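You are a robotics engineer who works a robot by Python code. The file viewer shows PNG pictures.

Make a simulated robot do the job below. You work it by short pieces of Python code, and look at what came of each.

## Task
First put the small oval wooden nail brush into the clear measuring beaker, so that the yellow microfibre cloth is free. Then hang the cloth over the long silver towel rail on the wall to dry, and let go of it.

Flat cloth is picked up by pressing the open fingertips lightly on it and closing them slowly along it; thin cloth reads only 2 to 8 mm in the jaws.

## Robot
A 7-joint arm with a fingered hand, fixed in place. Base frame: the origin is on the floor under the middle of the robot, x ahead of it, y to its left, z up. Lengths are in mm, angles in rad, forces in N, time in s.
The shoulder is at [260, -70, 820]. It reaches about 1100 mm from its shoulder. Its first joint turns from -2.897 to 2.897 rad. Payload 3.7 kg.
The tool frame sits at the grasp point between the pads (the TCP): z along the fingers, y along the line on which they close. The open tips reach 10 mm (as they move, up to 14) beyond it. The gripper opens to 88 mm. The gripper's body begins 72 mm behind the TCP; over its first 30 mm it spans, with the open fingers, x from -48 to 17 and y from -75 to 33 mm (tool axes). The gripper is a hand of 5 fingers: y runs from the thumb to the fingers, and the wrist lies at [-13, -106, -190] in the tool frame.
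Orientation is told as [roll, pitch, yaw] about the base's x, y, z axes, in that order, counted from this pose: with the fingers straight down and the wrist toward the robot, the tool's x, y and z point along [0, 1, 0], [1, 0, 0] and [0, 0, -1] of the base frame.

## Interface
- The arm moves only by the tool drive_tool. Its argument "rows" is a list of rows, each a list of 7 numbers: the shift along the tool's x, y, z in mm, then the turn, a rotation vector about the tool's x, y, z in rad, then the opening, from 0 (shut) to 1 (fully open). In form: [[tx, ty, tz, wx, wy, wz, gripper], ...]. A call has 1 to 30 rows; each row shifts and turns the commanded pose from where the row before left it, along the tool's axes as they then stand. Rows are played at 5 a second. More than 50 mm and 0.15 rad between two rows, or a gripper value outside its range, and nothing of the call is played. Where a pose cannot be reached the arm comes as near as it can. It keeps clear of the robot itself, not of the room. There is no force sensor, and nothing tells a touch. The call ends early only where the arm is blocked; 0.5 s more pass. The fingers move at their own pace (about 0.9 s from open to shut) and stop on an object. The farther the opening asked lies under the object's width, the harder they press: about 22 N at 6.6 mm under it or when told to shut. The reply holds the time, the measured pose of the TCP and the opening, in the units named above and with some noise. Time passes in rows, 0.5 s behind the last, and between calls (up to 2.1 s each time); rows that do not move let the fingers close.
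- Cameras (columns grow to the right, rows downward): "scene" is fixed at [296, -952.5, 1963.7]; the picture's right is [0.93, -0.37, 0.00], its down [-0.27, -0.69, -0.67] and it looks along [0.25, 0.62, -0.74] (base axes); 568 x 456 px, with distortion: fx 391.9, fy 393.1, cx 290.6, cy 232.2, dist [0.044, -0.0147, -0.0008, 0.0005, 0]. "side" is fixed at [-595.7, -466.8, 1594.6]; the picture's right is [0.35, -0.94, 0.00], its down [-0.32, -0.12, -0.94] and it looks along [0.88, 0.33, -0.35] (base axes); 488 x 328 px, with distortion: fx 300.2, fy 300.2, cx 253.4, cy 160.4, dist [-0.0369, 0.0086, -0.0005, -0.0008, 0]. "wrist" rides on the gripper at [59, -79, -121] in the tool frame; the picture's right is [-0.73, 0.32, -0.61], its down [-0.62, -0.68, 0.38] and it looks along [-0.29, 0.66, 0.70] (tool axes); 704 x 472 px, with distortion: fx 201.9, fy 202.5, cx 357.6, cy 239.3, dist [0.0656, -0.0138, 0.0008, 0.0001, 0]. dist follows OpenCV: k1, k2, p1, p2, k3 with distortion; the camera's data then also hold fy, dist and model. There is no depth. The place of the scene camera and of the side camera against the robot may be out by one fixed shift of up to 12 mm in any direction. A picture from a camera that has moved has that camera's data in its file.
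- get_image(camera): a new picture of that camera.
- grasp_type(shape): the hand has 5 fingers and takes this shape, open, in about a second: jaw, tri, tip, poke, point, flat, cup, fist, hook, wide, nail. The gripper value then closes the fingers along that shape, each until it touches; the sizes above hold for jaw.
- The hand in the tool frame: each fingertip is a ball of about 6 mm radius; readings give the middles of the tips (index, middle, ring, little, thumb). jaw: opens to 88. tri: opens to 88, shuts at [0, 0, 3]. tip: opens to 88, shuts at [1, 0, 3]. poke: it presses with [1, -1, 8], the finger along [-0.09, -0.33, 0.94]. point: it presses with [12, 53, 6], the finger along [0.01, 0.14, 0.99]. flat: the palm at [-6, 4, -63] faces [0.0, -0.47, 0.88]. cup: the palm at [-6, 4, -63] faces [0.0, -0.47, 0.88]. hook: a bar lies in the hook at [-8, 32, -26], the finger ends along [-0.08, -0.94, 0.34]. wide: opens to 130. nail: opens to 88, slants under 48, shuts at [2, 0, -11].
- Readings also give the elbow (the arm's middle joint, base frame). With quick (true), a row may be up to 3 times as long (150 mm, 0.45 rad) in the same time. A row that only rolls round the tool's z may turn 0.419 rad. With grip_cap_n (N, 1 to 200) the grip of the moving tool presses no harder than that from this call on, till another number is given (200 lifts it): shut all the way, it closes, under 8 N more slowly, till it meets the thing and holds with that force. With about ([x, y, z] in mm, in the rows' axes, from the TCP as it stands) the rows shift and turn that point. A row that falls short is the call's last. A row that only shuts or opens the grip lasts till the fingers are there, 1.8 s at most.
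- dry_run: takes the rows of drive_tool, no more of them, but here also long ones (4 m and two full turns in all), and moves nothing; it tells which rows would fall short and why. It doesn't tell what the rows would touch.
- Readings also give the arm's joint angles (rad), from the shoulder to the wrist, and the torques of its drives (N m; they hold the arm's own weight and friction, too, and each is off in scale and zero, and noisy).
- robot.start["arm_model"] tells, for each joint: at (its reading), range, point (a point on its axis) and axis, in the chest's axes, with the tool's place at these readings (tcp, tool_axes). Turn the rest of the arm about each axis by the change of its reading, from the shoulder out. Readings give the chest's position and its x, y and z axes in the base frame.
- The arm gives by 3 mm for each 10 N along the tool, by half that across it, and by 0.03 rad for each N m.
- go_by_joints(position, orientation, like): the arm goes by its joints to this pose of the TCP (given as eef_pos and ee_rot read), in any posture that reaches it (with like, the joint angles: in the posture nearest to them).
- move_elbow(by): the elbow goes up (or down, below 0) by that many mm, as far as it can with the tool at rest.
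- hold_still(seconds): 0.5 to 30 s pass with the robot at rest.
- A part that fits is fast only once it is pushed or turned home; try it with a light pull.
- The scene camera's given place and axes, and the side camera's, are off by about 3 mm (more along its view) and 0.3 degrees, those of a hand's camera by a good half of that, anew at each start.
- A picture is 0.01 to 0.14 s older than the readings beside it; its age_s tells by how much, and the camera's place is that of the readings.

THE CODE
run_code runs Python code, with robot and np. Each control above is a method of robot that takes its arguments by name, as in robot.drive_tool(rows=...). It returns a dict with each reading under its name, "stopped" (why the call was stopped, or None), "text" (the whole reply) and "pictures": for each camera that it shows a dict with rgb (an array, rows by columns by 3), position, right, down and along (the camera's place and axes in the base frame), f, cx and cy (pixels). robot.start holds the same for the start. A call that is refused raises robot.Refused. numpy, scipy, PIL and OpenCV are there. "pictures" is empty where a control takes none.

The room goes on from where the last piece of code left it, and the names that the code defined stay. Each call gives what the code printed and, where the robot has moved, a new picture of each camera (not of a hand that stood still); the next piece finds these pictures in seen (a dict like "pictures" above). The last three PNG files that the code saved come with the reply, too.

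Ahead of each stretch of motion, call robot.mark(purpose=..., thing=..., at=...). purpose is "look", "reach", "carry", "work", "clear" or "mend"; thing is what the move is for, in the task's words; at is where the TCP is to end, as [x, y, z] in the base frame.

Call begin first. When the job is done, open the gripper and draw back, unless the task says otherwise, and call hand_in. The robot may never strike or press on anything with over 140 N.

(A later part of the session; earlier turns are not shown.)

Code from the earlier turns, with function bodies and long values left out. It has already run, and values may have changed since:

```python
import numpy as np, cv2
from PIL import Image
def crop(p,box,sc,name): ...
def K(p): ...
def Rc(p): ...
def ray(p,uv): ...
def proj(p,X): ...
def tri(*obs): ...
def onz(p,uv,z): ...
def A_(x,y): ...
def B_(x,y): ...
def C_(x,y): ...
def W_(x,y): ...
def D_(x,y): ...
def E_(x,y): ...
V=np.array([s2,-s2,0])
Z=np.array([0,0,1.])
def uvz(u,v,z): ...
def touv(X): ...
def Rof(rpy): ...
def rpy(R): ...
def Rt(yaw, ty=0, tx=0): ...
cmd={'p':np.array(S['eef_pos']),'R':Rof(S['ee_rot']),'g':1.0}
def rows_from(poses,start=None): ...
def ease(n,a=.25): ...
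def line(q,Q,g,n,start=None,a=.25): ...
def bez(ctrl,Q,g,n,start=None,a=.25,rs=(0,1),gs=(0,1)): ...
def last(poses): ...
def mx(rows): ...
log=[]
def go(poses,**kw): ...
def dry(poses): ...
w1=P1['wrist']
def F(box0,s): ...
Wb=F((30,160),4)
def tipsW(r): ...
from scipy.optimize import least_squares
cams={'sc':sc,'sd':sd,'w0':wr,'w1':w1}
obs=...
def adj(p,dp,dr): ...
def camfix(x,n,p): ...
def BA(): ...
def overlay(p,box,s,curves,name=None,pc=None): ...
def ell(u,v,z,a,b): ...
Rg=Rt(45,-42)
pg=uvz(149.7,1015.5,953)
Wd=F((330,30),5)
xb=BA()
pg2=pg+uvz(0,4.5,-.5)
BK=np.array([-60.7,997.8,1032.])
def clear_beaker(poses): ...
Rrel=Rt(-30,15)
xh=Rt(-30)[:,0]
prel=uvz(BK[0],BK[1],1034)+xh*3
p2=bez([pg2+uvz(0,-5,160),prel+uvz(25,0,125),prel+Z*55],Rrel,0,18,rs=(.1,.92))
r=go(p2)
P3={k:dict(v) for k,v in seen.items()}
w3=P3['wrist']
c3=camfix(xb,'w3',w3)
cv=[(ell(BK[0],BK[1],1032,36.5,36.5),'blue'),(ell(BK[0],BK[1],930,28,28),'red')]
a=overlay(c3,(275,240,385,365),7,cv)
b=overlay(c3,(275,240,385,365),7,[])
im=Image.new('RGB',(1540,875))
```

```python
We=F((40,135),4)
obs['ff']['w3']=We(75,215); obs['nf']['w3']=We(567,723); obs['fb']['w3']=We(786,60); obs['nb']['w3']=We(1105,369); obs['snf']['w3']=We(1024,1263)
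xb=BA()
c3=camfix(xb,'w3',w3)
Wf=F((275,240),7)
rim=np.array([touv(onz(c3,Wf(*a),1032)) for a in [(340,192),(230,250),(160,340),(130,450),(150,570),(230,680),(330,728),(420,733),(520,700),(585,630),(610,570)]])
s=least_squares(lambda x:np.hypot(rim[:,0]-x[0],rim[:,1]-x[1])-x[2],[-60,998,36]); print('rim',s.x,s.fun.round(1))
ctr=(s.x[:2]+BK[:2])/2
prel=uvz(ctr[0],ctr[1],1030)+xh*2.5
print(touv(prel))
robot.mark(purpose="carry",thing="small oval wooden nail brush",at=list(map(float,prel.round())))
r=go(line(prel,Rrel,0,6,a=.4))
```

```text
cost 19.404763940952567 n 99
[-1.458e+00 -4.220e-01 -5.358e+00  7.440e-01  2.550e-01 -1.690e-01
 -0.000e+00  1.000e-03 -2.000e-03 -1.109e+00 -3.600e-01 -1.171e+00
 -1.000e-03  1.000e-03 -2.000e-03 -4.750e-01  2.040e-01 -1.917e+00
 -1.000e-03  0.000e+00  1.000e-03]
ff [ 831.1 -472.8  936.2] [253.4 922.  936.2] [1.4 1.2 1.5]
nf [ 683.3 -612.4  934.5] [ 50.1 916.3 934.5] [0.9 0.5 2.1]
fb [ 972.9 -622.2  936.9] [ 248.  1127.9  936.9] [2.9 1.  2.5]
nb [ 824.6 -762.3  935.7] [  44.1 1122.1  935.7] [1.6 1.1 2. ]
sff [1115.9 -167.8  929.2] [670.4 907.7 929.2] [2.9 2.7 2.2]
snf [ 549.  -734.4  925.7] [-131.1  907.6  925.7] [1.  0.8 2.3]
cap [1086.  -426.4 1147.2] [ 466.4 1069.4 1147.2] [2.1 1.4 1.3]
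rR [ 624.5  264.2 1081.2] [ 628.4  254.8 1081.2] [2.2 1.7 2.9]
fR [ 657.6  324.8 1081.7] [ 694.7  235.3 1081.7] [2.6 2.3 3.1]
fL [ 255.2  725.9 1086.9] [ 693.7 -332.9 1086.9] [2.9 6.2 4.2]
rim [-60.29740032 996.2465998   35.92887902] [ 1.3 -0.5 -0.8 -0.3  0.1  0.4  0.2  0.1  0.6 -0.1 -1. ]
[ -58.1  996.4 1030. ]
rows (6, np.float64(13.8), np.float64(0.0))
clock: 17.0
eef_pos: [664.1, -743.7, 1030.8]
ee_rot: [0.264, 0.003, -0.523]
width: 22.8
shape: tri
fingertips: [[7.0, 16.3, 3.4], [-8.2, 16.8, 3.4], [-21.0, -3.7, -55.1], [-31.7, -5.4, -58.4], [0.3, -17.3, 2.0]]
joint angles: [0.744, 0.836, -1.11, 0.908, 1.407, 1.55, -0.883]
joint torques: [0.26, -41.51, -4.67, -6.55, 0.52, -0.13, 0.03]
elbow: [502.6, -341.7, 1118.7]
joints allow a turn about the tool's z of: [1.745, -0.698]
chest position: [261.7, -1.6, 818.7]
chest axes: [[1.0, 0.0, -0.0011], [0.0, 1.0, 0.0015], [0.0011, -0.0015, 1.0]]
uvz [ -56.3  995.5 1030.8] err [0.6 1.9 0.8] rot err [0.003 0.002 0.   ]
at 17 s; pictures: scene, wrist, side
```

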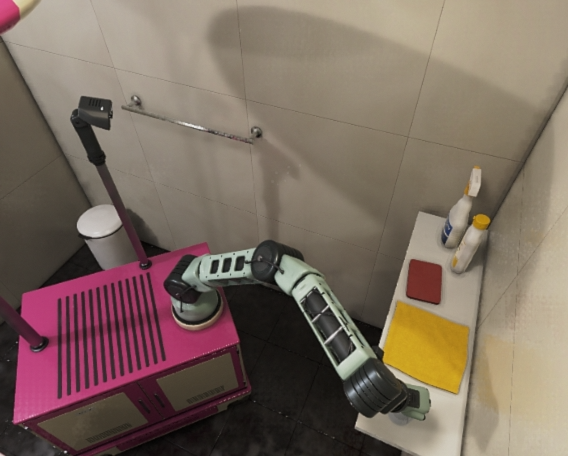

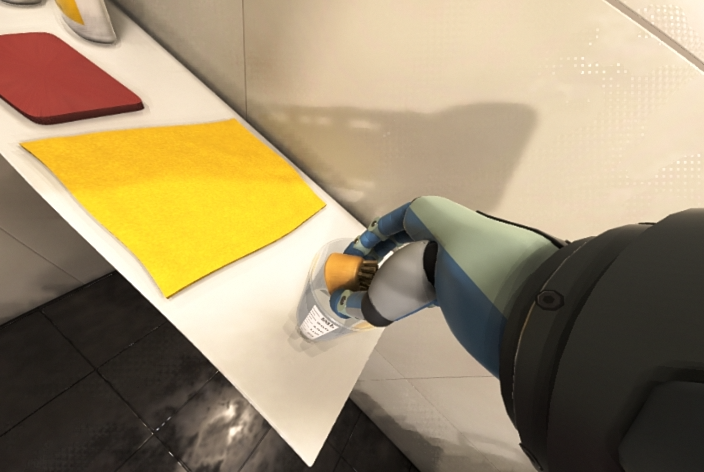

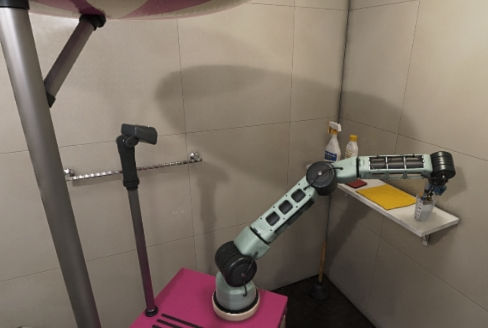

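```python
P4={k:dict(v) for k,v in seen.items()}; w4=P4['wrist']; cams['w4']=w4
c4=camfix(xb,'w4',w4)
cv=[(ell(ctr[0],ctr[1],1032,36,36),'blue'),(ell(ctr[0],ctr[1],930,28,28),'red')]
a=overlay(c4,(285,215,410,360),6,cv); b=overlay(c4,(285,215,410,360),6,[])
im=Image.new('RGB',(1500,870)); im.paste(a,(0,0)); im.paste(b,(750,0)); im.save('a.png')
overlay(camfix(xb,'sd',P4['side']),(400,160,470,230),12,cv+[(t[None],'red') for t in tipsW(log[-1])],'b.png')
crop(w4,(10,105,340,472),4,'c.png')
```

```text
at 17 s; pictures: a.png, b.png, c.png
```

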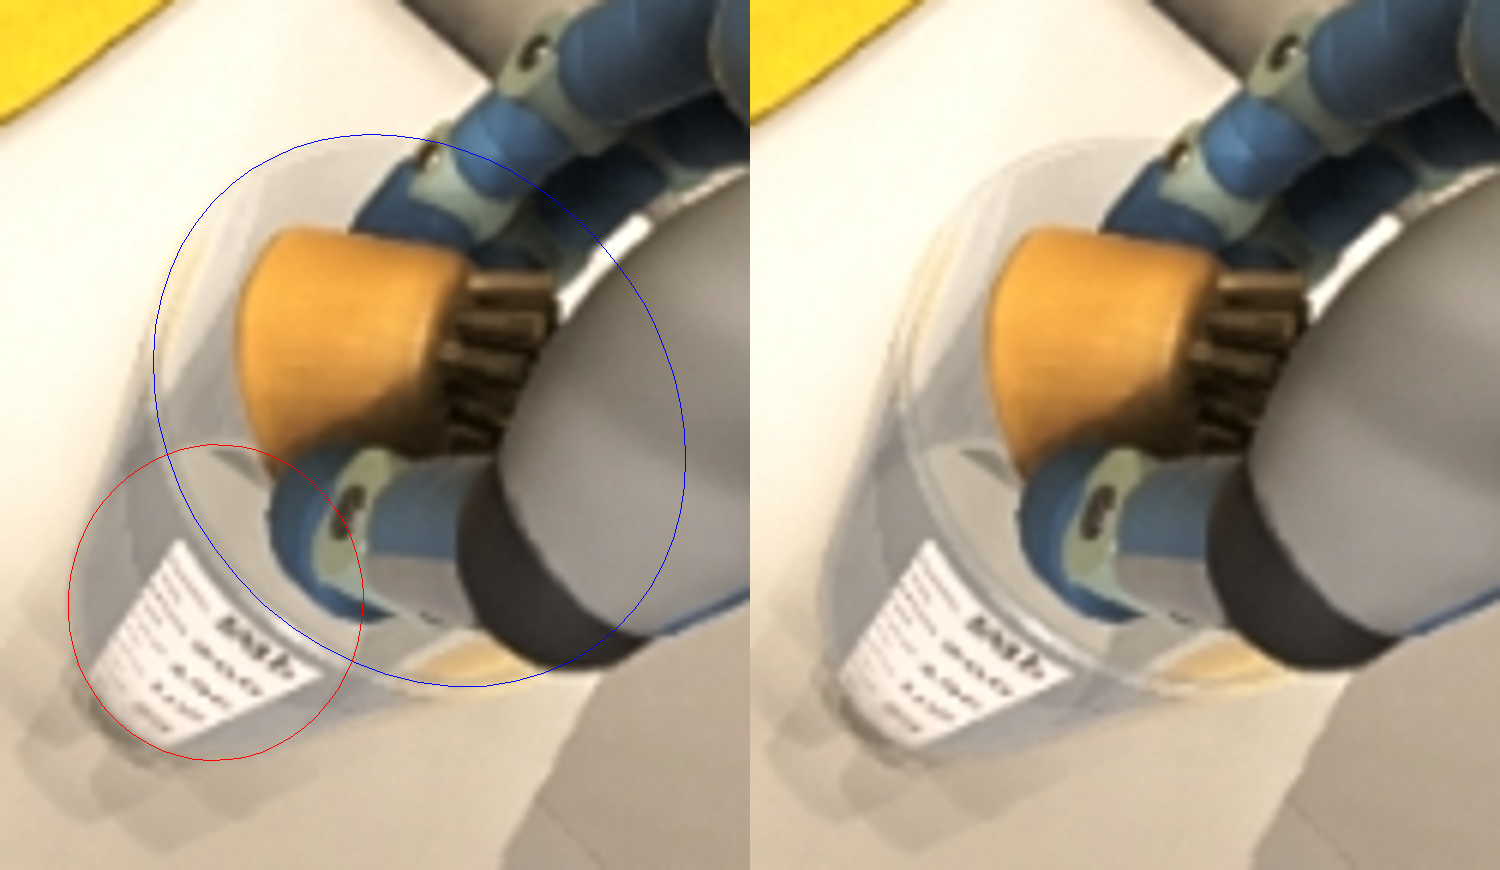

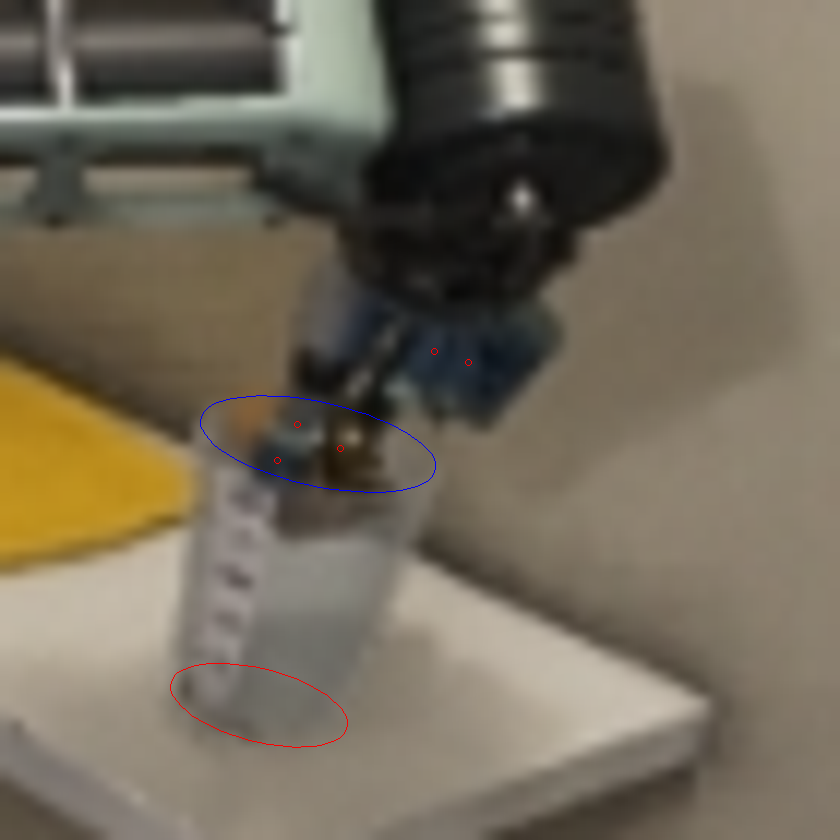

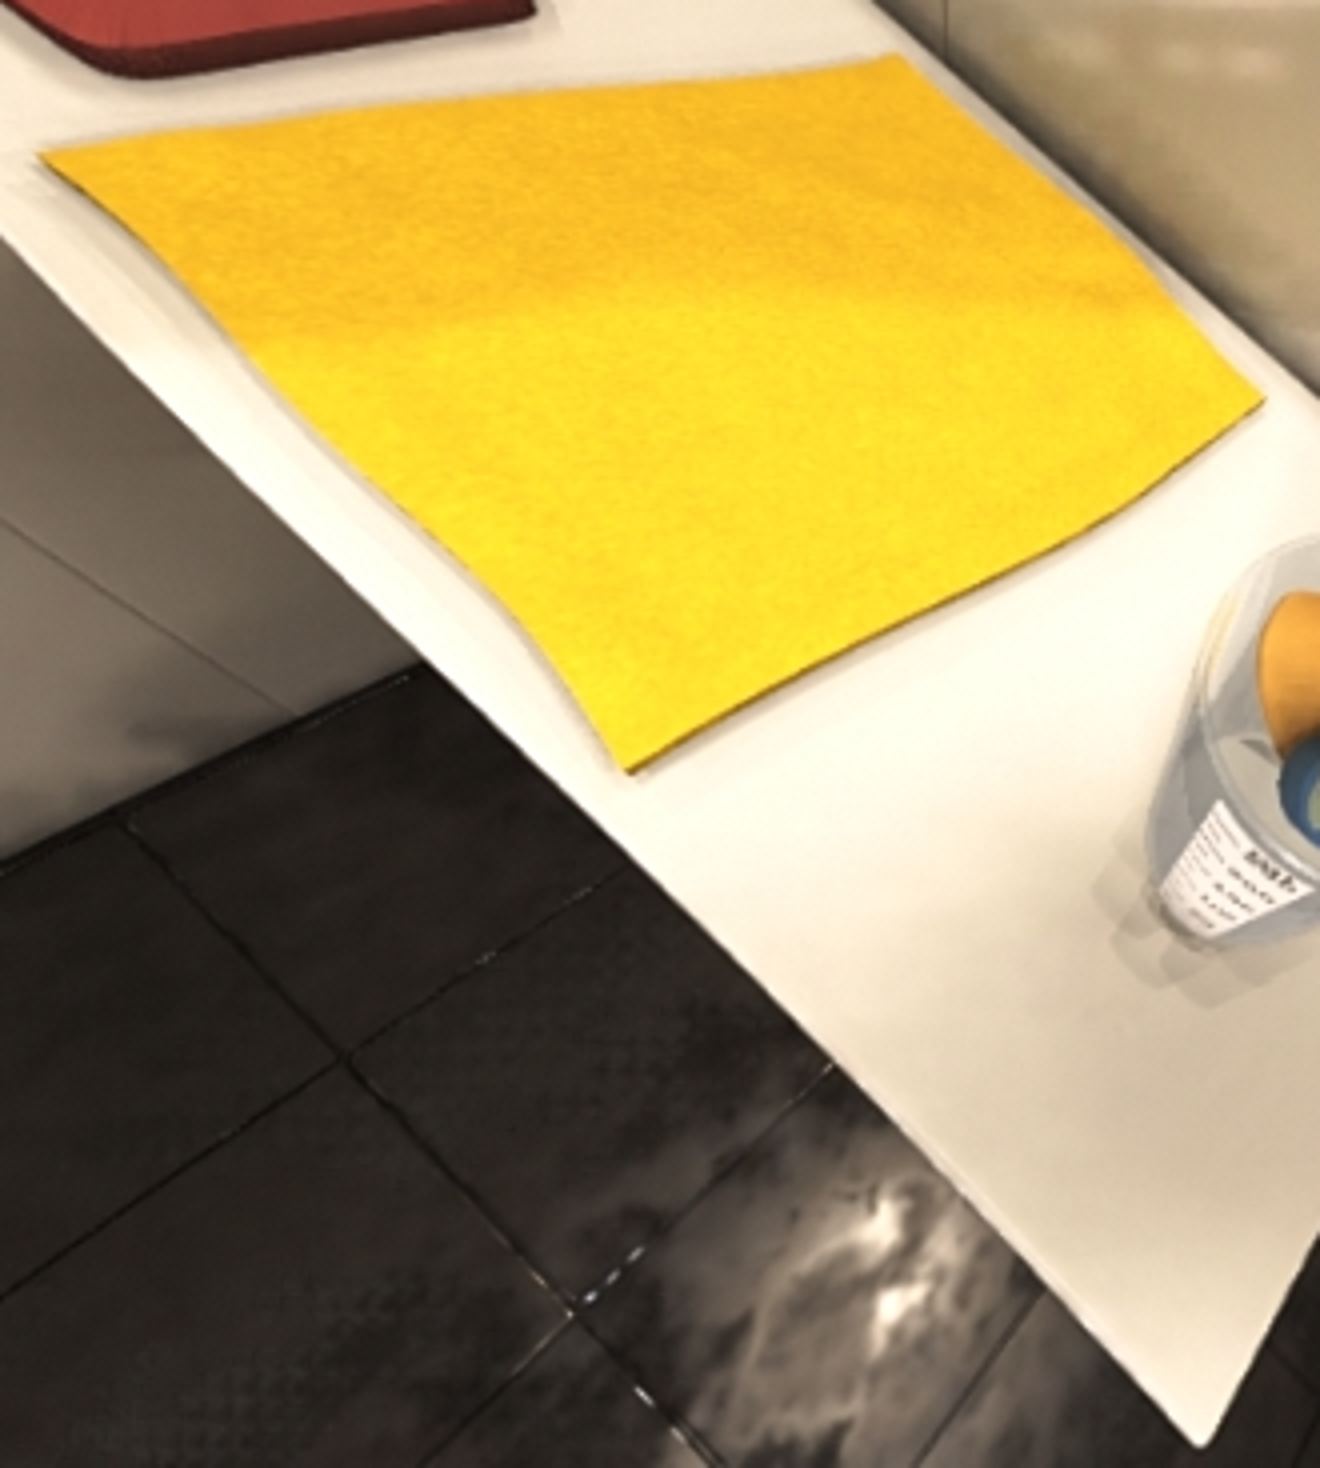

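```python
Wg=F((10,105),4)
obs['ff']['w4']=Wg(37,153); obs['nf']['w4']=Wg(628,773); obs['fb']['w4']=Wg(902,53); obs['nb']['w4']=Wg(1267,400); obs['snf']['w4']=Wg(1202,1452)
xb=BA()
q=prel+Rt(-30)[:,1]*1.5-xh*1.5-Z*3
robot.mark(purpose="clear",thing="small oval wooden nail brush",at=list(map(float,(q+Z*60).round())))
r=go([(q,Rrel,.2),(q,Rrel,.37),(q,Rrel,.37)])
```

```text
cost 20.486419394590918 n 109
[-1.715e+00 -3.760e-01 -5.304e+00  7.230e-01  2.450e-01 -1.430e-01
 -0.000e+00  1.000e-03 -2.000e-03 -1.152e+00 -3.390e-01 -1.183e+00
 -1.000e-03  1.000e-03 -2.000e-03 -6.940e-01 -5.000e-03 -2.020e+00
 -1.000e-03  0.000e+00  2.000e-03]
ff [ 831.1 -472.5  935.9] [253.6 921.8 935.9] [1.3 1.1 1.4]
nf [ 683.2 -612.3  934.3] [ 50.1 916.  934.3] [0.8 0.4 1.8]
fb [ 973.2 -622.2  936.4] [ 248.2 1128.2  936.4] [2.8 0.9 2.3]
nb [ 824.5 -762.3  935.2] [  44.  1122.1  935.2] [1.5 1.  1.9]
sff [1115.9 -167.6  928.9] [670.6 907.6 928.9] [2.9 2.7 2.1]
snf [ 548.9 -734.4  925.5] [-131.1  907.4  925.5] [0.9 0.7 2.1]
cap [1086.  -426.2 1147.1] [ 466.5 1069.3 1147.1] [2.1 1.4 1.2]
rR [ 624.6  264.5 1081. ] [ 628.7  254.6 1081. ] [2.2 1.7 2.9]
fR [ 657.7  325.2 1081.6] [ 695.   235.1 1081.6] [2.6 2.3 3.1]
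fL [ 255.1  726.5 1086.7] [ 694.1 -333.3 1086.7] [2.9 6.2 4.2]
rows (3, np.float64(3.7), np.float64(0.0))
clock: 18.9
eef_pos: [663.4, -746.4, 1028.9]
ee_rot: [0.262, 0.003, -0.523]
width: 30.8
shape: tri
fingertips: [[6.8, 20.4, 3.5], [-8.1, 18.0, 3.2], [-21.0, -3.7, -55.1], [-31.7, -5.4, -58.4], [0.3, -20.0, 1.5]]
joint angles: [0.75, 0.841, -1.107, 0.899, 1.408, 1.548, -0.881]
joint torques: [0.54, -39.1, -4.19, -6.03, 0.38, -0.07, 0.02]
elbow: [498.7, -343.0, 1114.1]
joints allow a turn about the tool's z of: [1.745, -0.698]
chest position: [261.7, -1.5, 818.7]
chest axes: [[1.0, 0.0, -0.001], [0.0, 1.0, 0.0014], [0.001, -0.0014, 1.0]]
uvz [ -58.7  996.9 1028.9] err [-0.6  1.3  1.9] rot err [0.003 0.    0.   ]
at 19 s; pictures: scene, wrist, side
```

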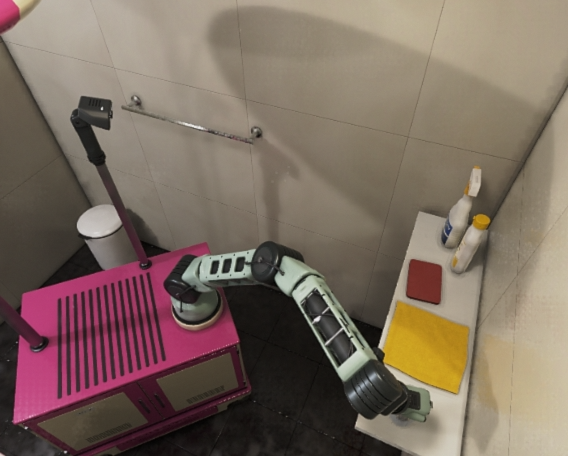

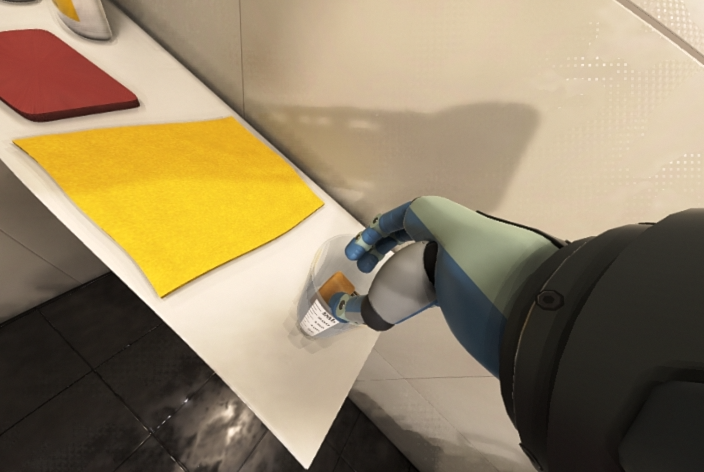

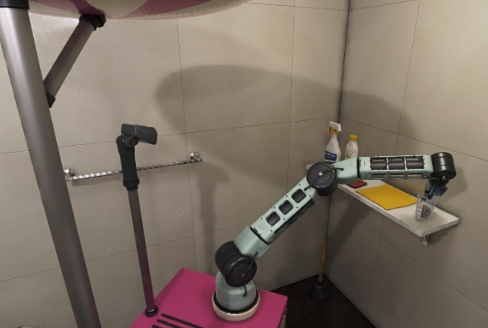

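```python
print([touv(onz(camfix(xb,'w4',w4),Wg(*a),935)) for a in [(140,245),(250,370),(400,515),(520,620)]])
print([touv(onz(camfix(xb,'w1',w1),Wb(*a),935)) for a in [(300,583),(500,470),(640,375),(850,222)]])
Rc0=Rt(-45,0,0)
q0=cmd['p'].copy()
up=[(q0+Z*h,Rrel,.37) for h in (5,16,32)]
hov=uvz(151,966,990)
p3=up+bez([q0+Z*85,uvz(120,968,1110),hov],Rc0,.55,11,start=last(up),a=.3,rs=(.1,.9),gs=(.2,.9))
print(clear_beaker(p3[3:]))
pick=uvz(151,966,940)
d=robot.dry_run(rows=rows_from(p3+line(pick,Rc0,.55,3,start=last(p3)))); print(d['text'])
if 'every row is in reach' in d['text']:
    robot.mark(purpose="clear",thing="small oval wooden nail brush",at=list(map(float,(q0+Z*32).round())))
    robot.mark(purpose="reach",thing="yellow microfibre cloth",at=list(map(float,pick.round())))
    r=go(p3)
    r=robot.grasp_type(shape='jaw'); print(r['text']); cmd['g']=1.0; log.append(r)
```

```text
[array([220.3, 923.3, 935. ]), array([177.9, 921.1, 935. ]), array([129. , 920.9, 935. ]), array([ 93.3, 921.9, 935. ])]
[array([ 69.1, 919.5, 935. ]), array([ 94.3, 922.6, 935. ]), array([119.5, 923.1, 935. ]), array([174.9, 922.1, 935. ])]
{'wrist': 162, 'j7': 119, 'cam': 150, 'tcp': -2, 'thumb': 80}
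every row is in reach
fingertips at the last pose, as now bent (base frame): [[809.0, -585.0, 937.0], [797.0, -595.0, 937.0], [772.0, -588.0, 995.0], [764.0, -594.0, 999.0], [775.0, -561.0, 938.0]]
rows (14, np.float64(31.6), np.float64(0.054))
clock: 22.2
eef_pos: [787.9, -574.3, 990.2]
ee_rot: [0.003, 0.001, -0.783]
width: 47.1
shape: tri
fingertips: [[7.1, 30.0, 3.2], [-6.3, 29.4, 2.9], [-20.9, -6.6, -47.4], [-31.0, -7.2, -52.4], [0.6, -31.0, 1.1]]
joint angles: [-0.009, 0.794, -1.457, 1.429, 1.187, 1.07, -0.7]
joint torques: [-0.91, -31.58, -6.59, -6.76, 0.3, -0.2, 0.04]
elbow: [596.4, -110.6, 1143.7]
joints allow a turn about the tool's z of: [1.92, -1.92]
chest position: [261.8, -0.9, 818.6]
chest axes: [[1.0, 0.0002, -0.0012], [-0.0002, 1.0, 0.0009], [0.0012, -0.0009, 1.0]]
uvz [151.  963.2 990.2] err [-1.9  2.   0.2] rot err [ 0.001  0.003 -0.002]
clock: 23.1
eef_pos: [789.9, -575.3, 989.2]
ee_rot: [0.003, 0.001, -0.783]
width: 86.0
shape: jaw
fingertips: [[5.1, 49.8, 2.4], [-8.7, 49.1, 3.2], [-22.7, 42.6, 2.4], [-35.8, 36.8, -12.3], [-0.1, -50.0, 0.8]]
joint angles: [-0.009, 0.794, -1.457, 1.428, 1.187, 1.07, -0.696]
joint torques: [0.16, -32.68, -6.53, -6.47, 0.38, -0.3, 0.0]
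elbow: [596.6, -106.8, 1144.0]
chest position: [261.8, -1.0, 818.6]
chest axes: [[1.0, 0.0, -0.0013], [0.0, 1.0, 0.0009], [0.0013, -0.0009, 1.0]]
at 23 s; pictures: scene, wrist, side
```

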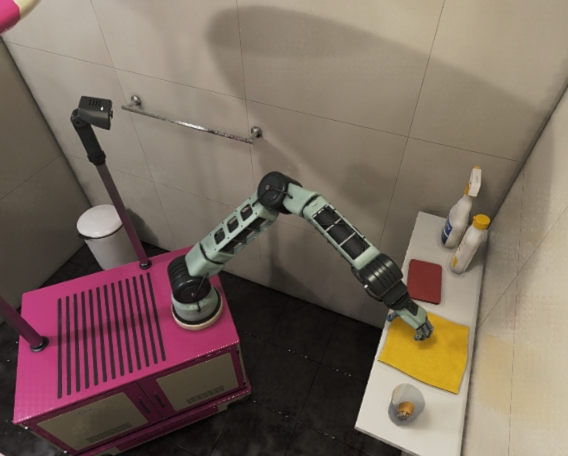

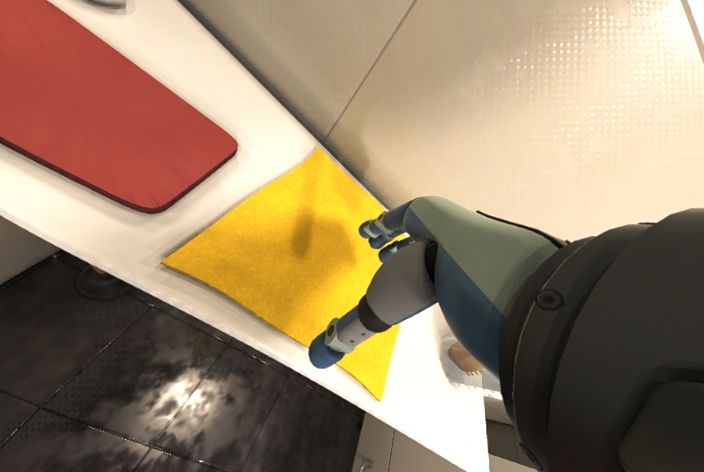

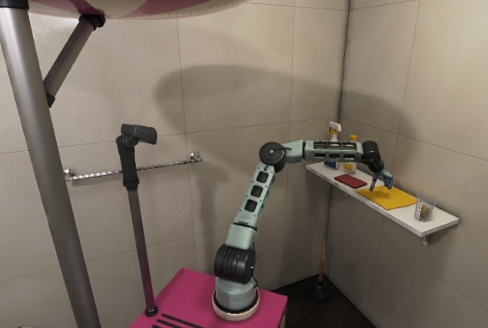

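```python
P5={k:dict(v) for k,v in seen.items()}; w5=P5['wrist']; cams['w5']=w5
crop(w5,(130,130,430,430),4,'a.png')
crop(P5['scene'],(375,370,440,435),10,'b.png')
# shelf front edge, from several wrist views
def edge_pts(p,X0,X1,n=25,hw=7):
    g=cv2.cvtColor(p['rgb'],cv2.COLOR_RGB2GRAY).astype(np.float32); c=camfix(xb,'w',p); out=[]
    from scipy.ndimage import map_coordinates
    for t in np.linspace(0,1,n):
        X=X0+(X1-X0)*t; a=proj(c,X)[0]; b=proj(c,X+(X1-X0)*.001)[0]
        if not(10<a[0]<694 and 10<a[1]<462): continue
        d=(b-a)/np.linalg.norm(b-a); nn=np.array([-d[1],d[0]]); s=np.arange(-hw,hw+.01,.25)
        pr=map_coordinates(g,[a[1]+s*nn[1],a[0]+s*nn[0]],order=1); gr=np.abs(np.gradient(pr)); k=gr.argmax()
        if gr[k]>6:
            sl=slice(max(0,k-5),k+6); out.append(a+nn*(s[sl]*gr[sl]).sum()/gr[sl].sum())
    return c,out
for nm,p,ua,ub in [('w3',w3,-120,200),('w4',w4,-120,200),('w5',w5,170,350),('w5b',w5,0,90),('w1',w1,30,250)]:
    c,e=edge_pts(p,uvz(ua,907.5,927),uvz(ub,907.5,927))
    for z in (924,930):
        T=np.array([touv(onz(c,a,z)) for a in e]); print(nm,z,len(e),np.median(T[:,1]).round(1),T[:,1].std().round(1),end=' | ')
    print(touv(c['position']))
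```

```text
w3 924 25 907.4 0.1 | w3 930 25 907.5 0.1 | [ -53.5  911.9 1222.3]
w4 924 25 907.2 0.1 | w4 930 25 907.3 0.1 | [ -52.9  910.7 1162. ]
w5 924 20 906.5 0.1 | w5 930 20 905.8 0.1 | [ 211.6  884.5 1110.3]
w5b 924 25 906.4 0.0 | w5b 930 25 905.7 0.1 | [ 211.6  884.5 1110.3]
w1 924 23 905.5 0.3 | w1 930 23 904.7 0.2 | [  57.   880.6 1136.8]
at 23 s; pictures: a.png, b.png
```

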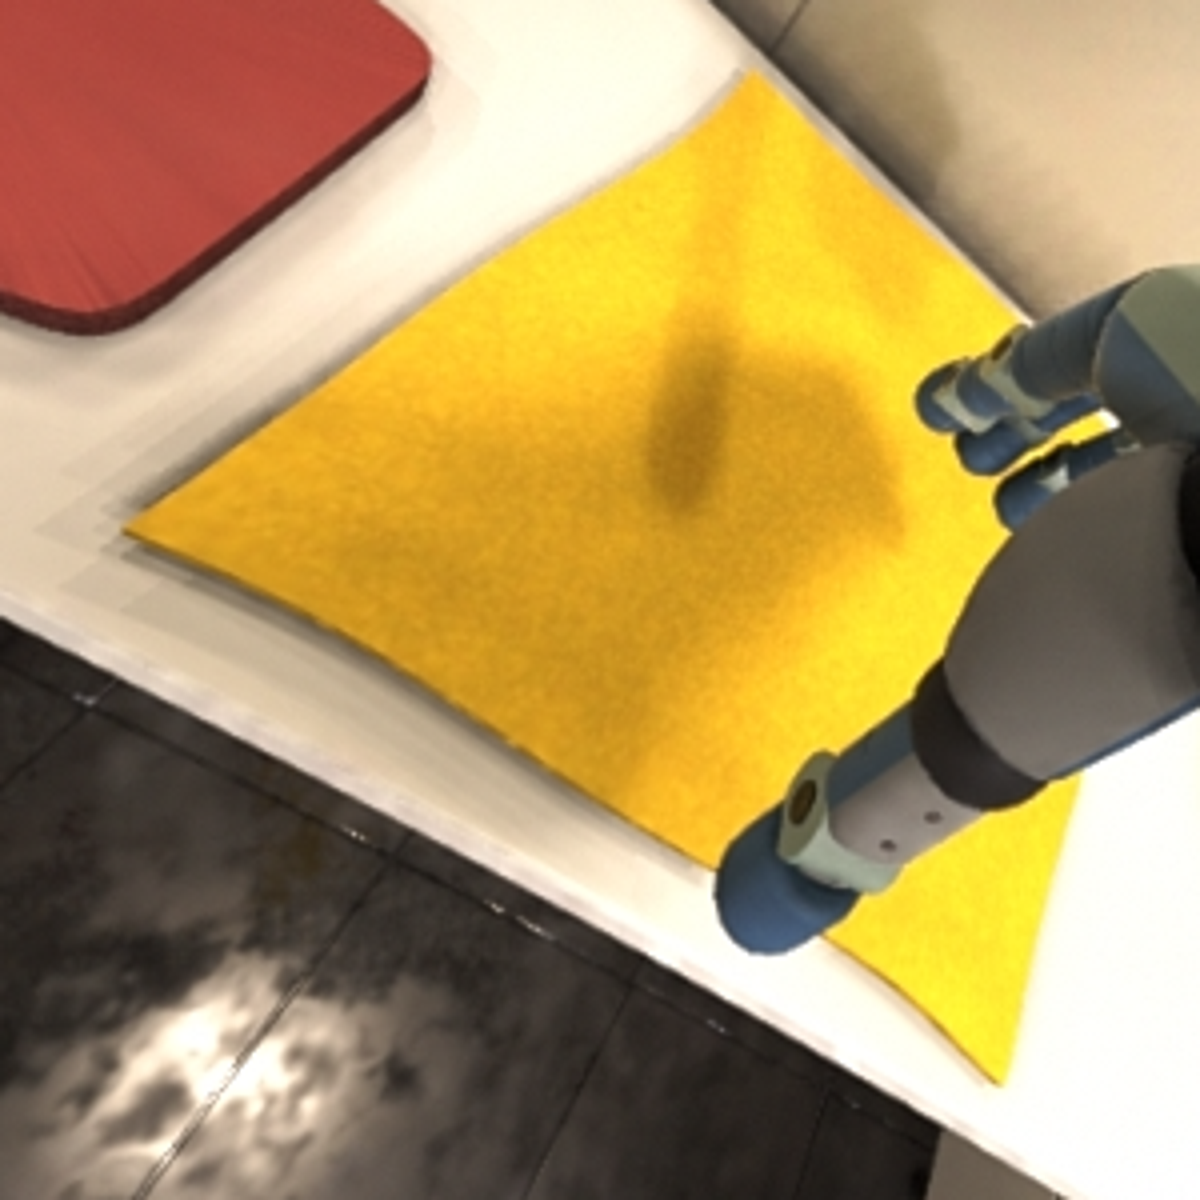

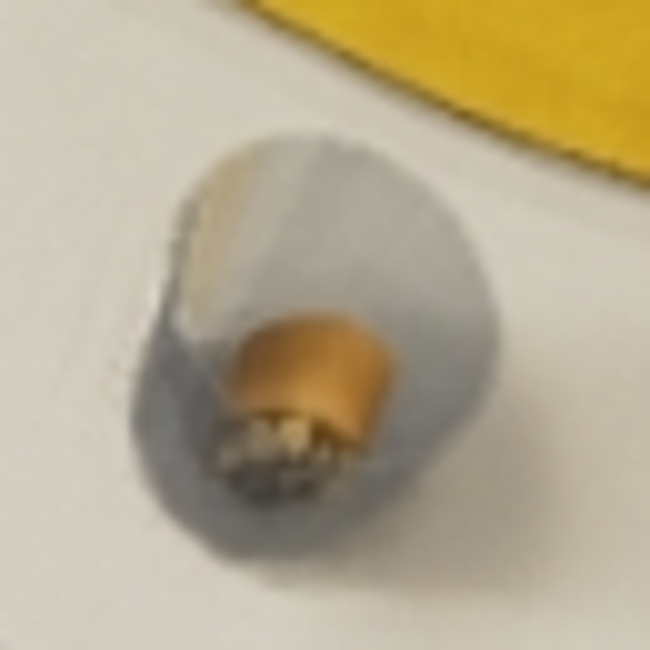

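```python
Wh=F((130,130),4)
obs['ff']['w5']=Wh(122,530); obs['nf']['w5']=Wh(1003,1086); obs['fb']['w5']=Wh(755,69)
xb=BA()
Rp=Rt(-45,0,1.5); print('thumb dz',(Rp@np.array([0,-30,1.1]))[2],'finger dz',(Rp@np.array([0,30,3.]))[2])
if (Rp@np.array([0,-30,1.1]))[2]>(Rc0@np.array([0,-30,1.1]))[2]: Rp=Rt(-45,0,-1.5)
print('thumb dz',(Rp@np.array([0,-30,1.1]))[2],'finger dz',(Rp@np.array([0,30,3.]))[2])
pick=uvz(151,965,941)
robot.mark(purpose="reach",thing="yellow microfibre cloth",at=list(map(float,pick.round())))
ps=bez([pick],Rp,.58,7,a=.45,gs=(0,.6),rs=(0,.6))
r=go(ps); print([touv(t) for t in tipsW(r)])
```

```text
cost 21.655108244218955 n 115
[-1.775e+00 -5.150e-01 -5.296e+00  6.640e-01  1.260e-01 -2.600e-02
 -1.000e-03  1.000e-03 -2.000e-03 -1.108e+00 -2.550e-01 -1.298e+00
 -1.000e-03  1.000e-03 -2.000e-03 -5.560e-01  1.780e-01 -1.831e+00
 -1.000e-03  1.000e-03  1.000e-03]
ff [ 832.3 -471.8  935.1] [254.9 922.2 935.1] [0.6 0.5 1.1]
nf [ 683.5 -612.4  933.8] [ 50.2 916.3 933.8] [0.6 0.3 1.1]
fb [ 973.3 -622.5  936.5] [ 248.1 1128.4  936.5] [1.4 0.7 1.4]
nb [ 824.9 -762.5  934.8] [  44.1 1122.4  934.8] [1.3 0.9 1.7]
sff [1116.  -167.7  929.2] [670.6 907.7 929.2] [2.8 2.5 1.9]
snf [ 549.1 -734.4  925.4] [-131.1  907.6  925.4] [0.8 0.6 2.1]
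cap [1086.2 -426.4 1147.2] [ 466.6 1069.6 1147.2] [1.9 1.2 1.2]
rR [ 624.6  264.3 1081.2] [ 628.6  254.8 1081.2] [2.2 1.6 2.9]
fR [ 657.8  325.  1081.8] [ 694.9  235.3 1081.8] [2.6 2.2 3.1]
fL [ 255.2  726.4 1086.9] [ 694.2 -333.2 1086.9] [2.9 6.2 4.2]
thumb dz -0.3143146082369185 finger dz -3.7842804241628665
thumb dz -1.8849315067093078 finger dz -2.2136635256904773
rows (7, np.float64(10.3), np.float64(0.009))
clock: 24.8
eef_pos: [788.2, -574.5, 943.5]
ee_rot: [-0.003, -0.022, -0.781]
width: 52.0
shape: jaw
fingertips: [[4.8, 32.2, 2.9], [-9.1, 30.9, 2.8], [-23.3, 31.5, -0.4], [-35.5, 32.8, -10.3], [0.9, -31.7, 3.0]]
joint angles: [-0.035, 0.82, -1.433, 1.534, 1.269, 0.979, -0.791]
joint torques: [0.33, -29.7, -5.74, -5.54, 0.13, 0.1, 0.05]
elbow: [605.8, -100.1, 1132.5]
joints allow a turn about the tool's z of: [2.094, -2.094]
chest position: [261.8, -0.9, 818.7]
chest axes: [[1.0, 0.0, -0.0012], [0.0, 1.0, 0.0007], [0.0012, -0.0007, 1.0]]
uvz [151.1 963.6 943.5] err [-0.9  1.1  2.5] rot err [ 0.004 -0.003 -0.004]
[array([156. , 995.8, 941.3]), array([142.1, 994.6, 941.4]), array([127.9, 995.2, 944.7]), array([115.8, 996.3, 954.6]), array([151.9, 931.9, 939.8])]
at 25 s; pictures: scene, wrist, side
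```

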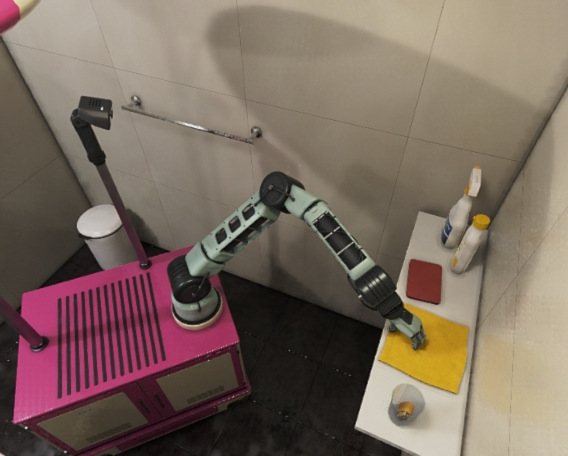

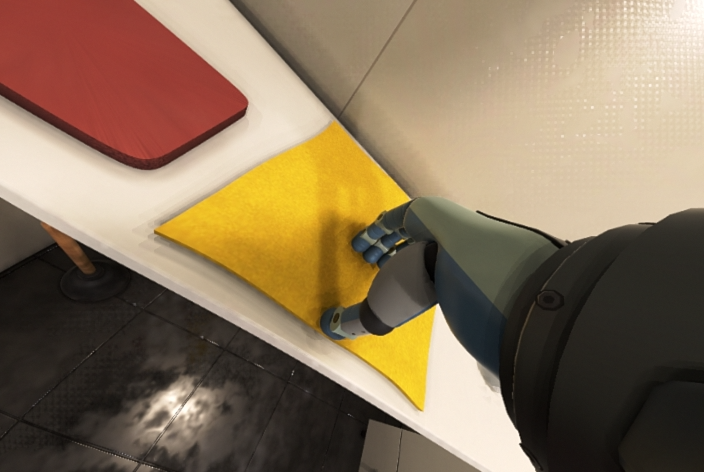

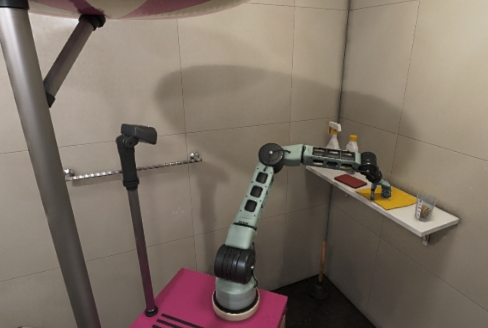

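```python
crop(seen['wrist'],(280,200,440,380),6,'a.png')
pk=pick-Z*1.5+V*1.0
gs=[.58,.54,.48,.42,.36,.30,.24,.18,.12,.06,0,0]
robot.mark(purpose="reach",thing="yellow microfibre cloth",at=list(map(float,pk.round())))
r=go([(pk,Rp,g) for g in gs],grip_cap_n=200); print([touv(t) for t in tipsW(r)])
```

```text
rows (12, np.float64(1.8), np.float64(0.0))
clock: 28.8
eef_pos: [789.2, -575.9, 941.7]
ee_rot: [-0.005, -0.024, -0.784]
width: 11.2
shape: jaw
fingertips: [[5.6, 13.1, 2.7], [-8.8, 10.7, 1.9], [-23.5, 6.5, 1.5], [-35.6, 8.3, -9.6], [2.5, -2.3, -1.4]]
joint angles: [-0.031, 0.822, -1.429, 1.532, 1.271, 0.976, -0.791]
joint torques: [-0.25, -29.4, -5.54, -5.24, 0.11, 0.1, 0.02]
elbow: [605.7, -99.1, 1132.0]
joints allow a turn about the tool's z of: [2.094, -2.094]
chest position: [261.7, -0.9, 818.7]
chest axes: [[1.0, 0.0, -0.0011], [0.0, 1.0, 0.0007], [0.0011, -0.0007, 1.0]]
uvz [150.8 965.3 941.7] err [-0.6  0.4  2.2] rot err [ 0.002 -0.005 -0.001]
[array([156.4, 978.4, 939.3]), array([142. , 976. , 940.1]), array([127.3, 971.8, 940.5]), array([115.3, 973.4, 951.7]), array([153.3, 962.9, 943. ])]
at 29 s; pictures: scene, wrist, side, a.png
```

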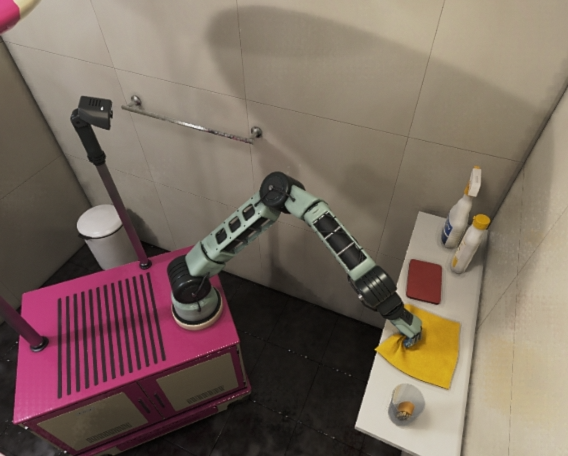

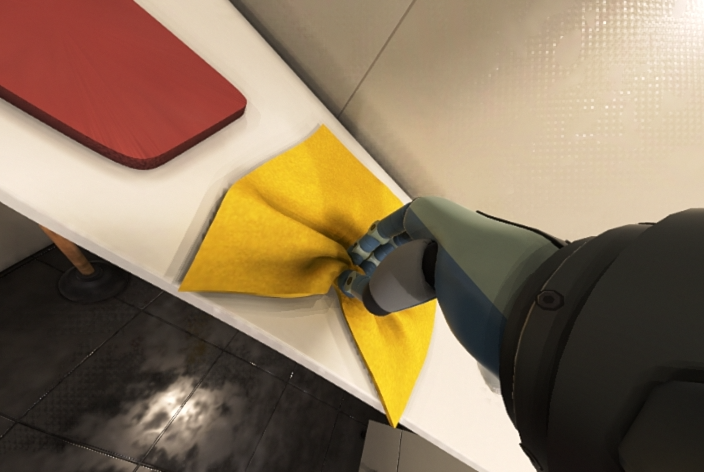

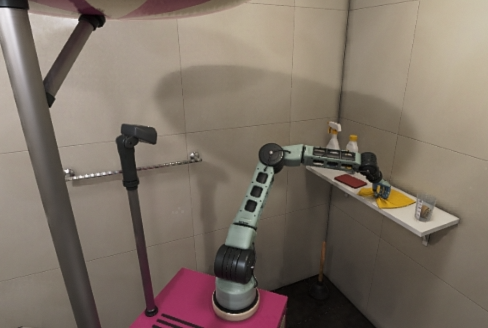

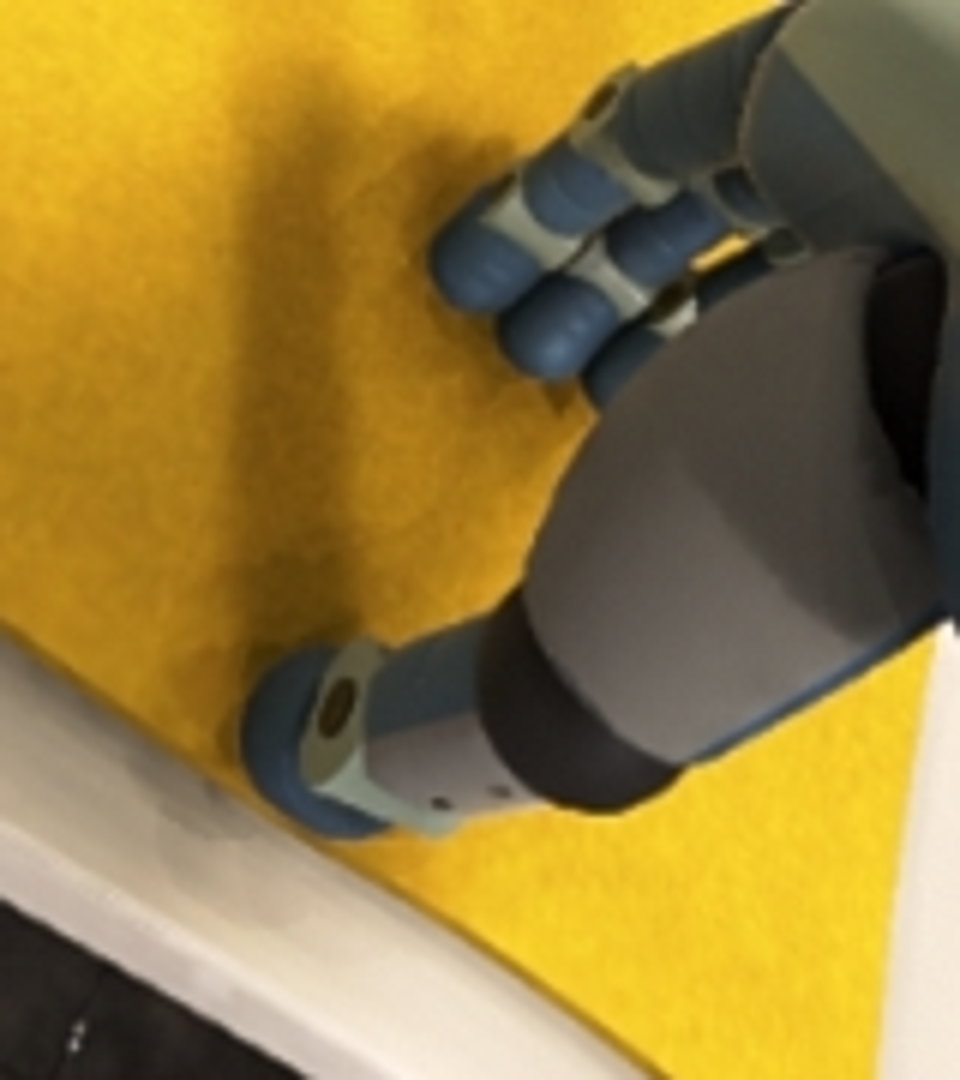

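```python
top=uvz(151,955,1185)
ps=bez([pk+uvz(0,15,110),top],Rt(-45,0,0),0,13,a=.35)
d=robot.dry_run(rows=rows_from(ps)); print(d['text'])
robot.mark(purpose="carry",thing="yellow microfibre cloth",at=list(map(float,uvz(600,0,1090).round())))
r=go(ps)
P6={k:dict(v) for k,v in seen.items()}
```

```text
every row is in reach
fingertips at the last pose, as now bent (base frame): [[795.0, -573.0, 1182.0], [783.0, -582.0, 1183.0], [770.0, -589.0, 1184.0], [763.0, -600.0, 1195.0], [782.0, -565.0, 1186.0]]
rows (13, np.float64(25.4), np.float64(0.003))
clock: 32.0
eef_pos: [783.5, -569.2, 1185.8]
ee_rot: [0.005, 0.001, -0.783]
width: 0.0
shape: jaw
fingertips: [[8.8, 12.1, 4.9], [-9.7, 5.0, 2.0], [-23.0, 1.0, 1.4], [-35.7, 3.0, -10.1], [4.2, -0.6, 0.9]]
joint angles: [0.192, 0.717, -1.515, 0.902, 1.1, 1.436, -0.419]
joint torques: [0.21, -32.5, -4.34, -5.16, 0.26, -0.36, 0.03]
elbow: [554.1, -172.9, 1171.5]
joints allow a turn about the tool's z of: [1.222, -1.047]
chest position: [261.8, -1.1, 818.6]
chest axes: [[1.0, 0.0, -0.0012], [0.0, 1.0, 0.0009], [0.0012, -0.0009, 1.0]]
uvz [ 151.5  956.5 1185.8] err [ 1.4 -0.7  0.8] rot err [ 0.001  0.005 -0.002]
at 32 s; pictures: scene, wrist, side
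```

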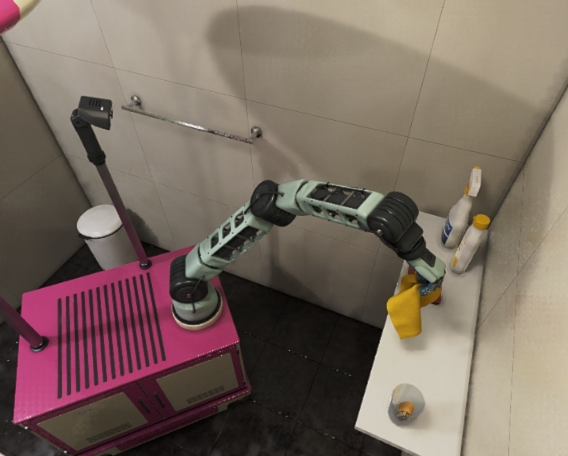

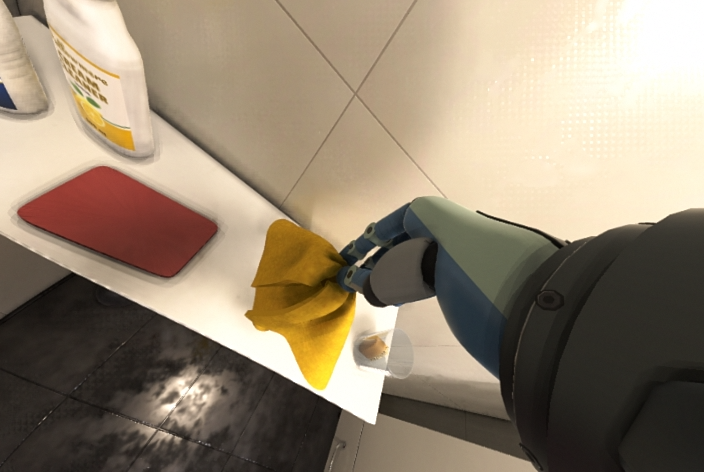

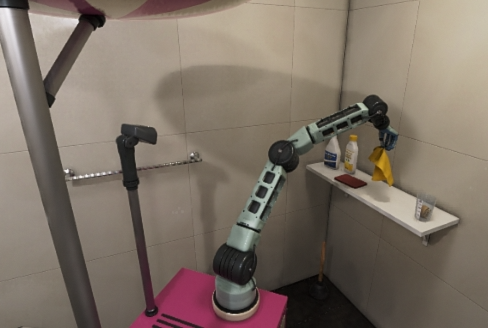

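```python
crop(P6['scene'],(370,250,460,350),9,'a.png')
crop(P6['side'],(350,115,420,200),11,'b.png')
crop(P6['wrist'],(230,200,400,400),5,'c.png')
```

```text
at 32 s; pictures: a.png, b.png, c.png
```

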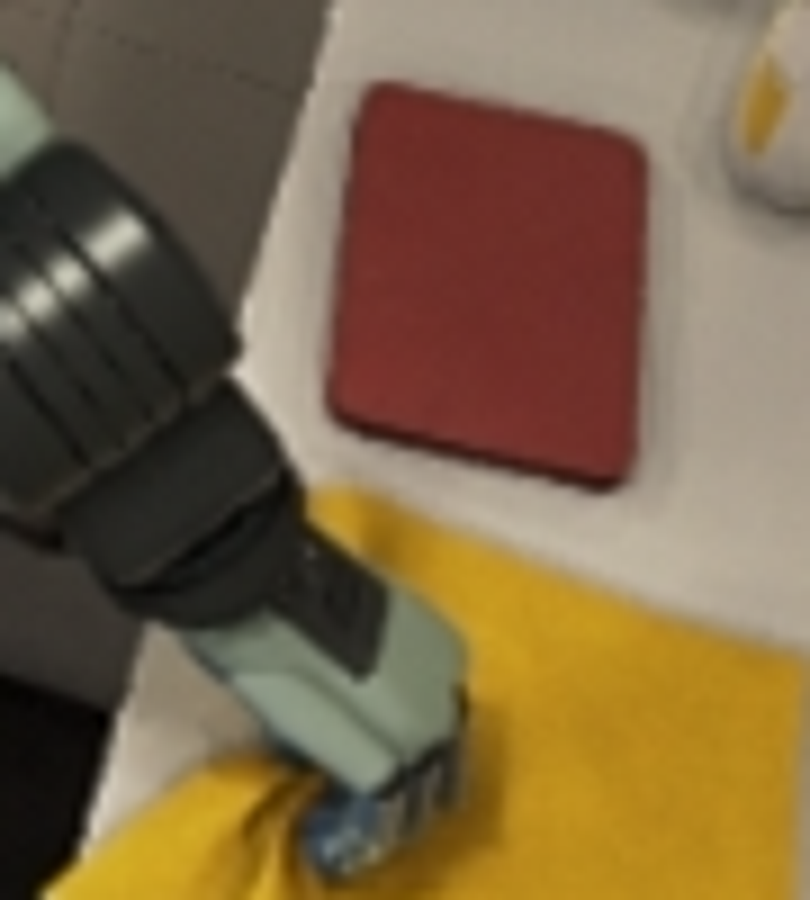

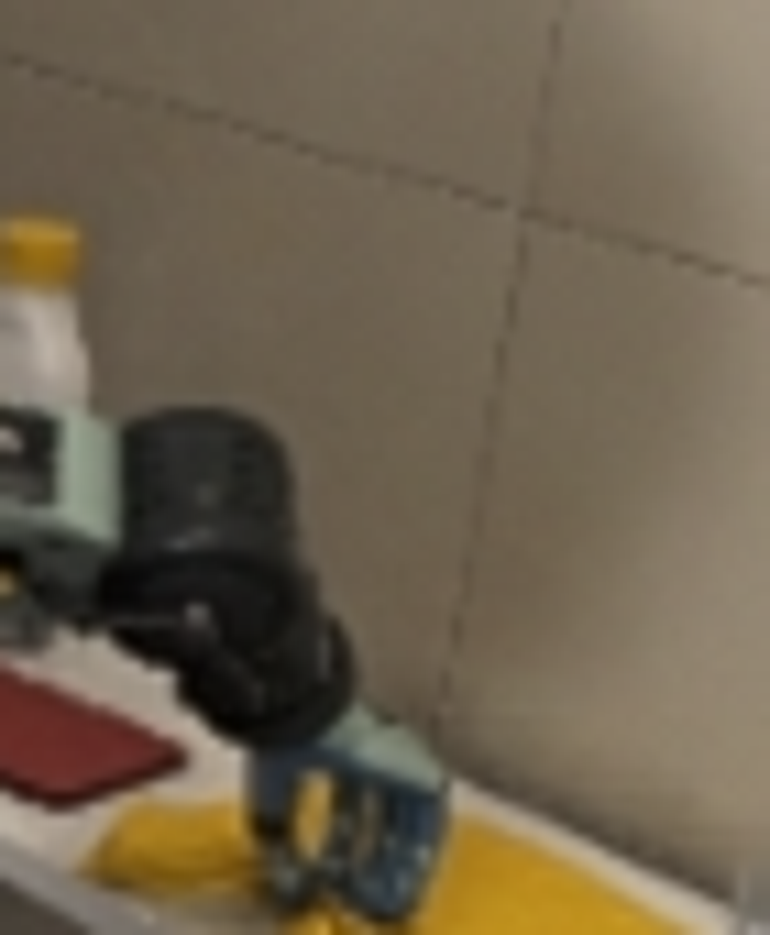

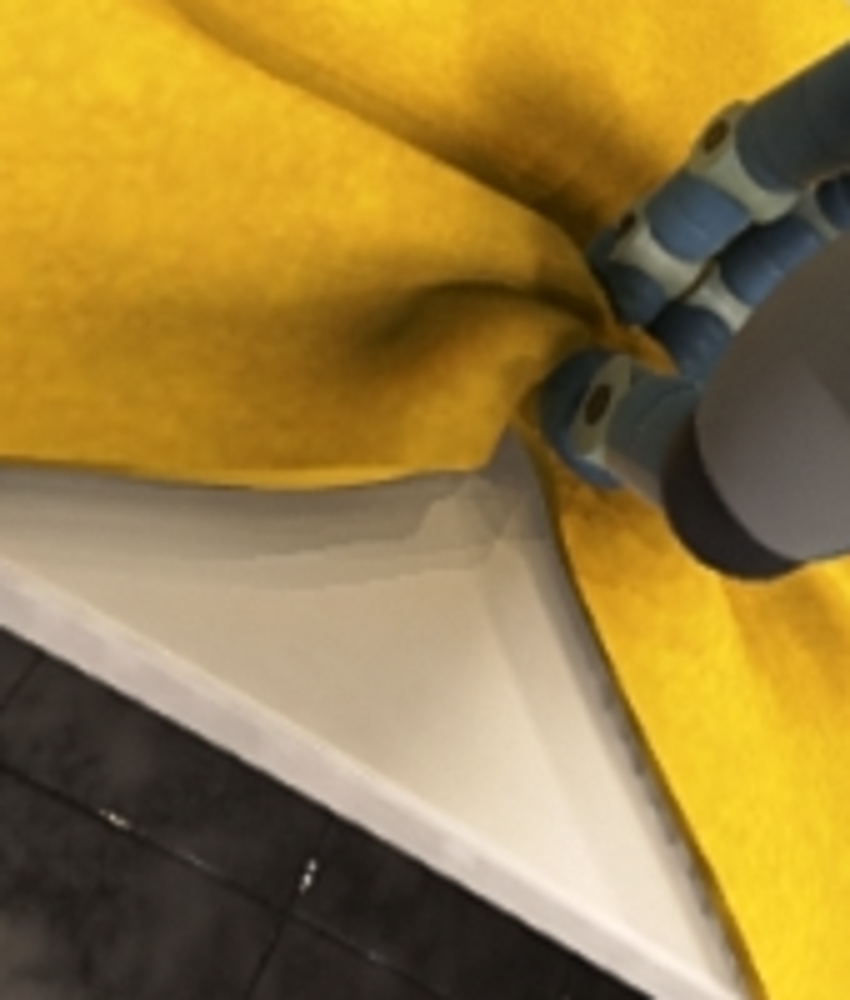

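```python
P6={k:dict(v) for k,v in seen.items()}
crop(P6['scene'],(370,250,460,350),9,'a.png')
crop(P6['side'],(350,115,420,200),11,'b.png')
crop(P6['wrist'],(230,200,400,400),5,'c.png')
```

```text
at 32 s; pictures: a.png, b.png, c.png
```

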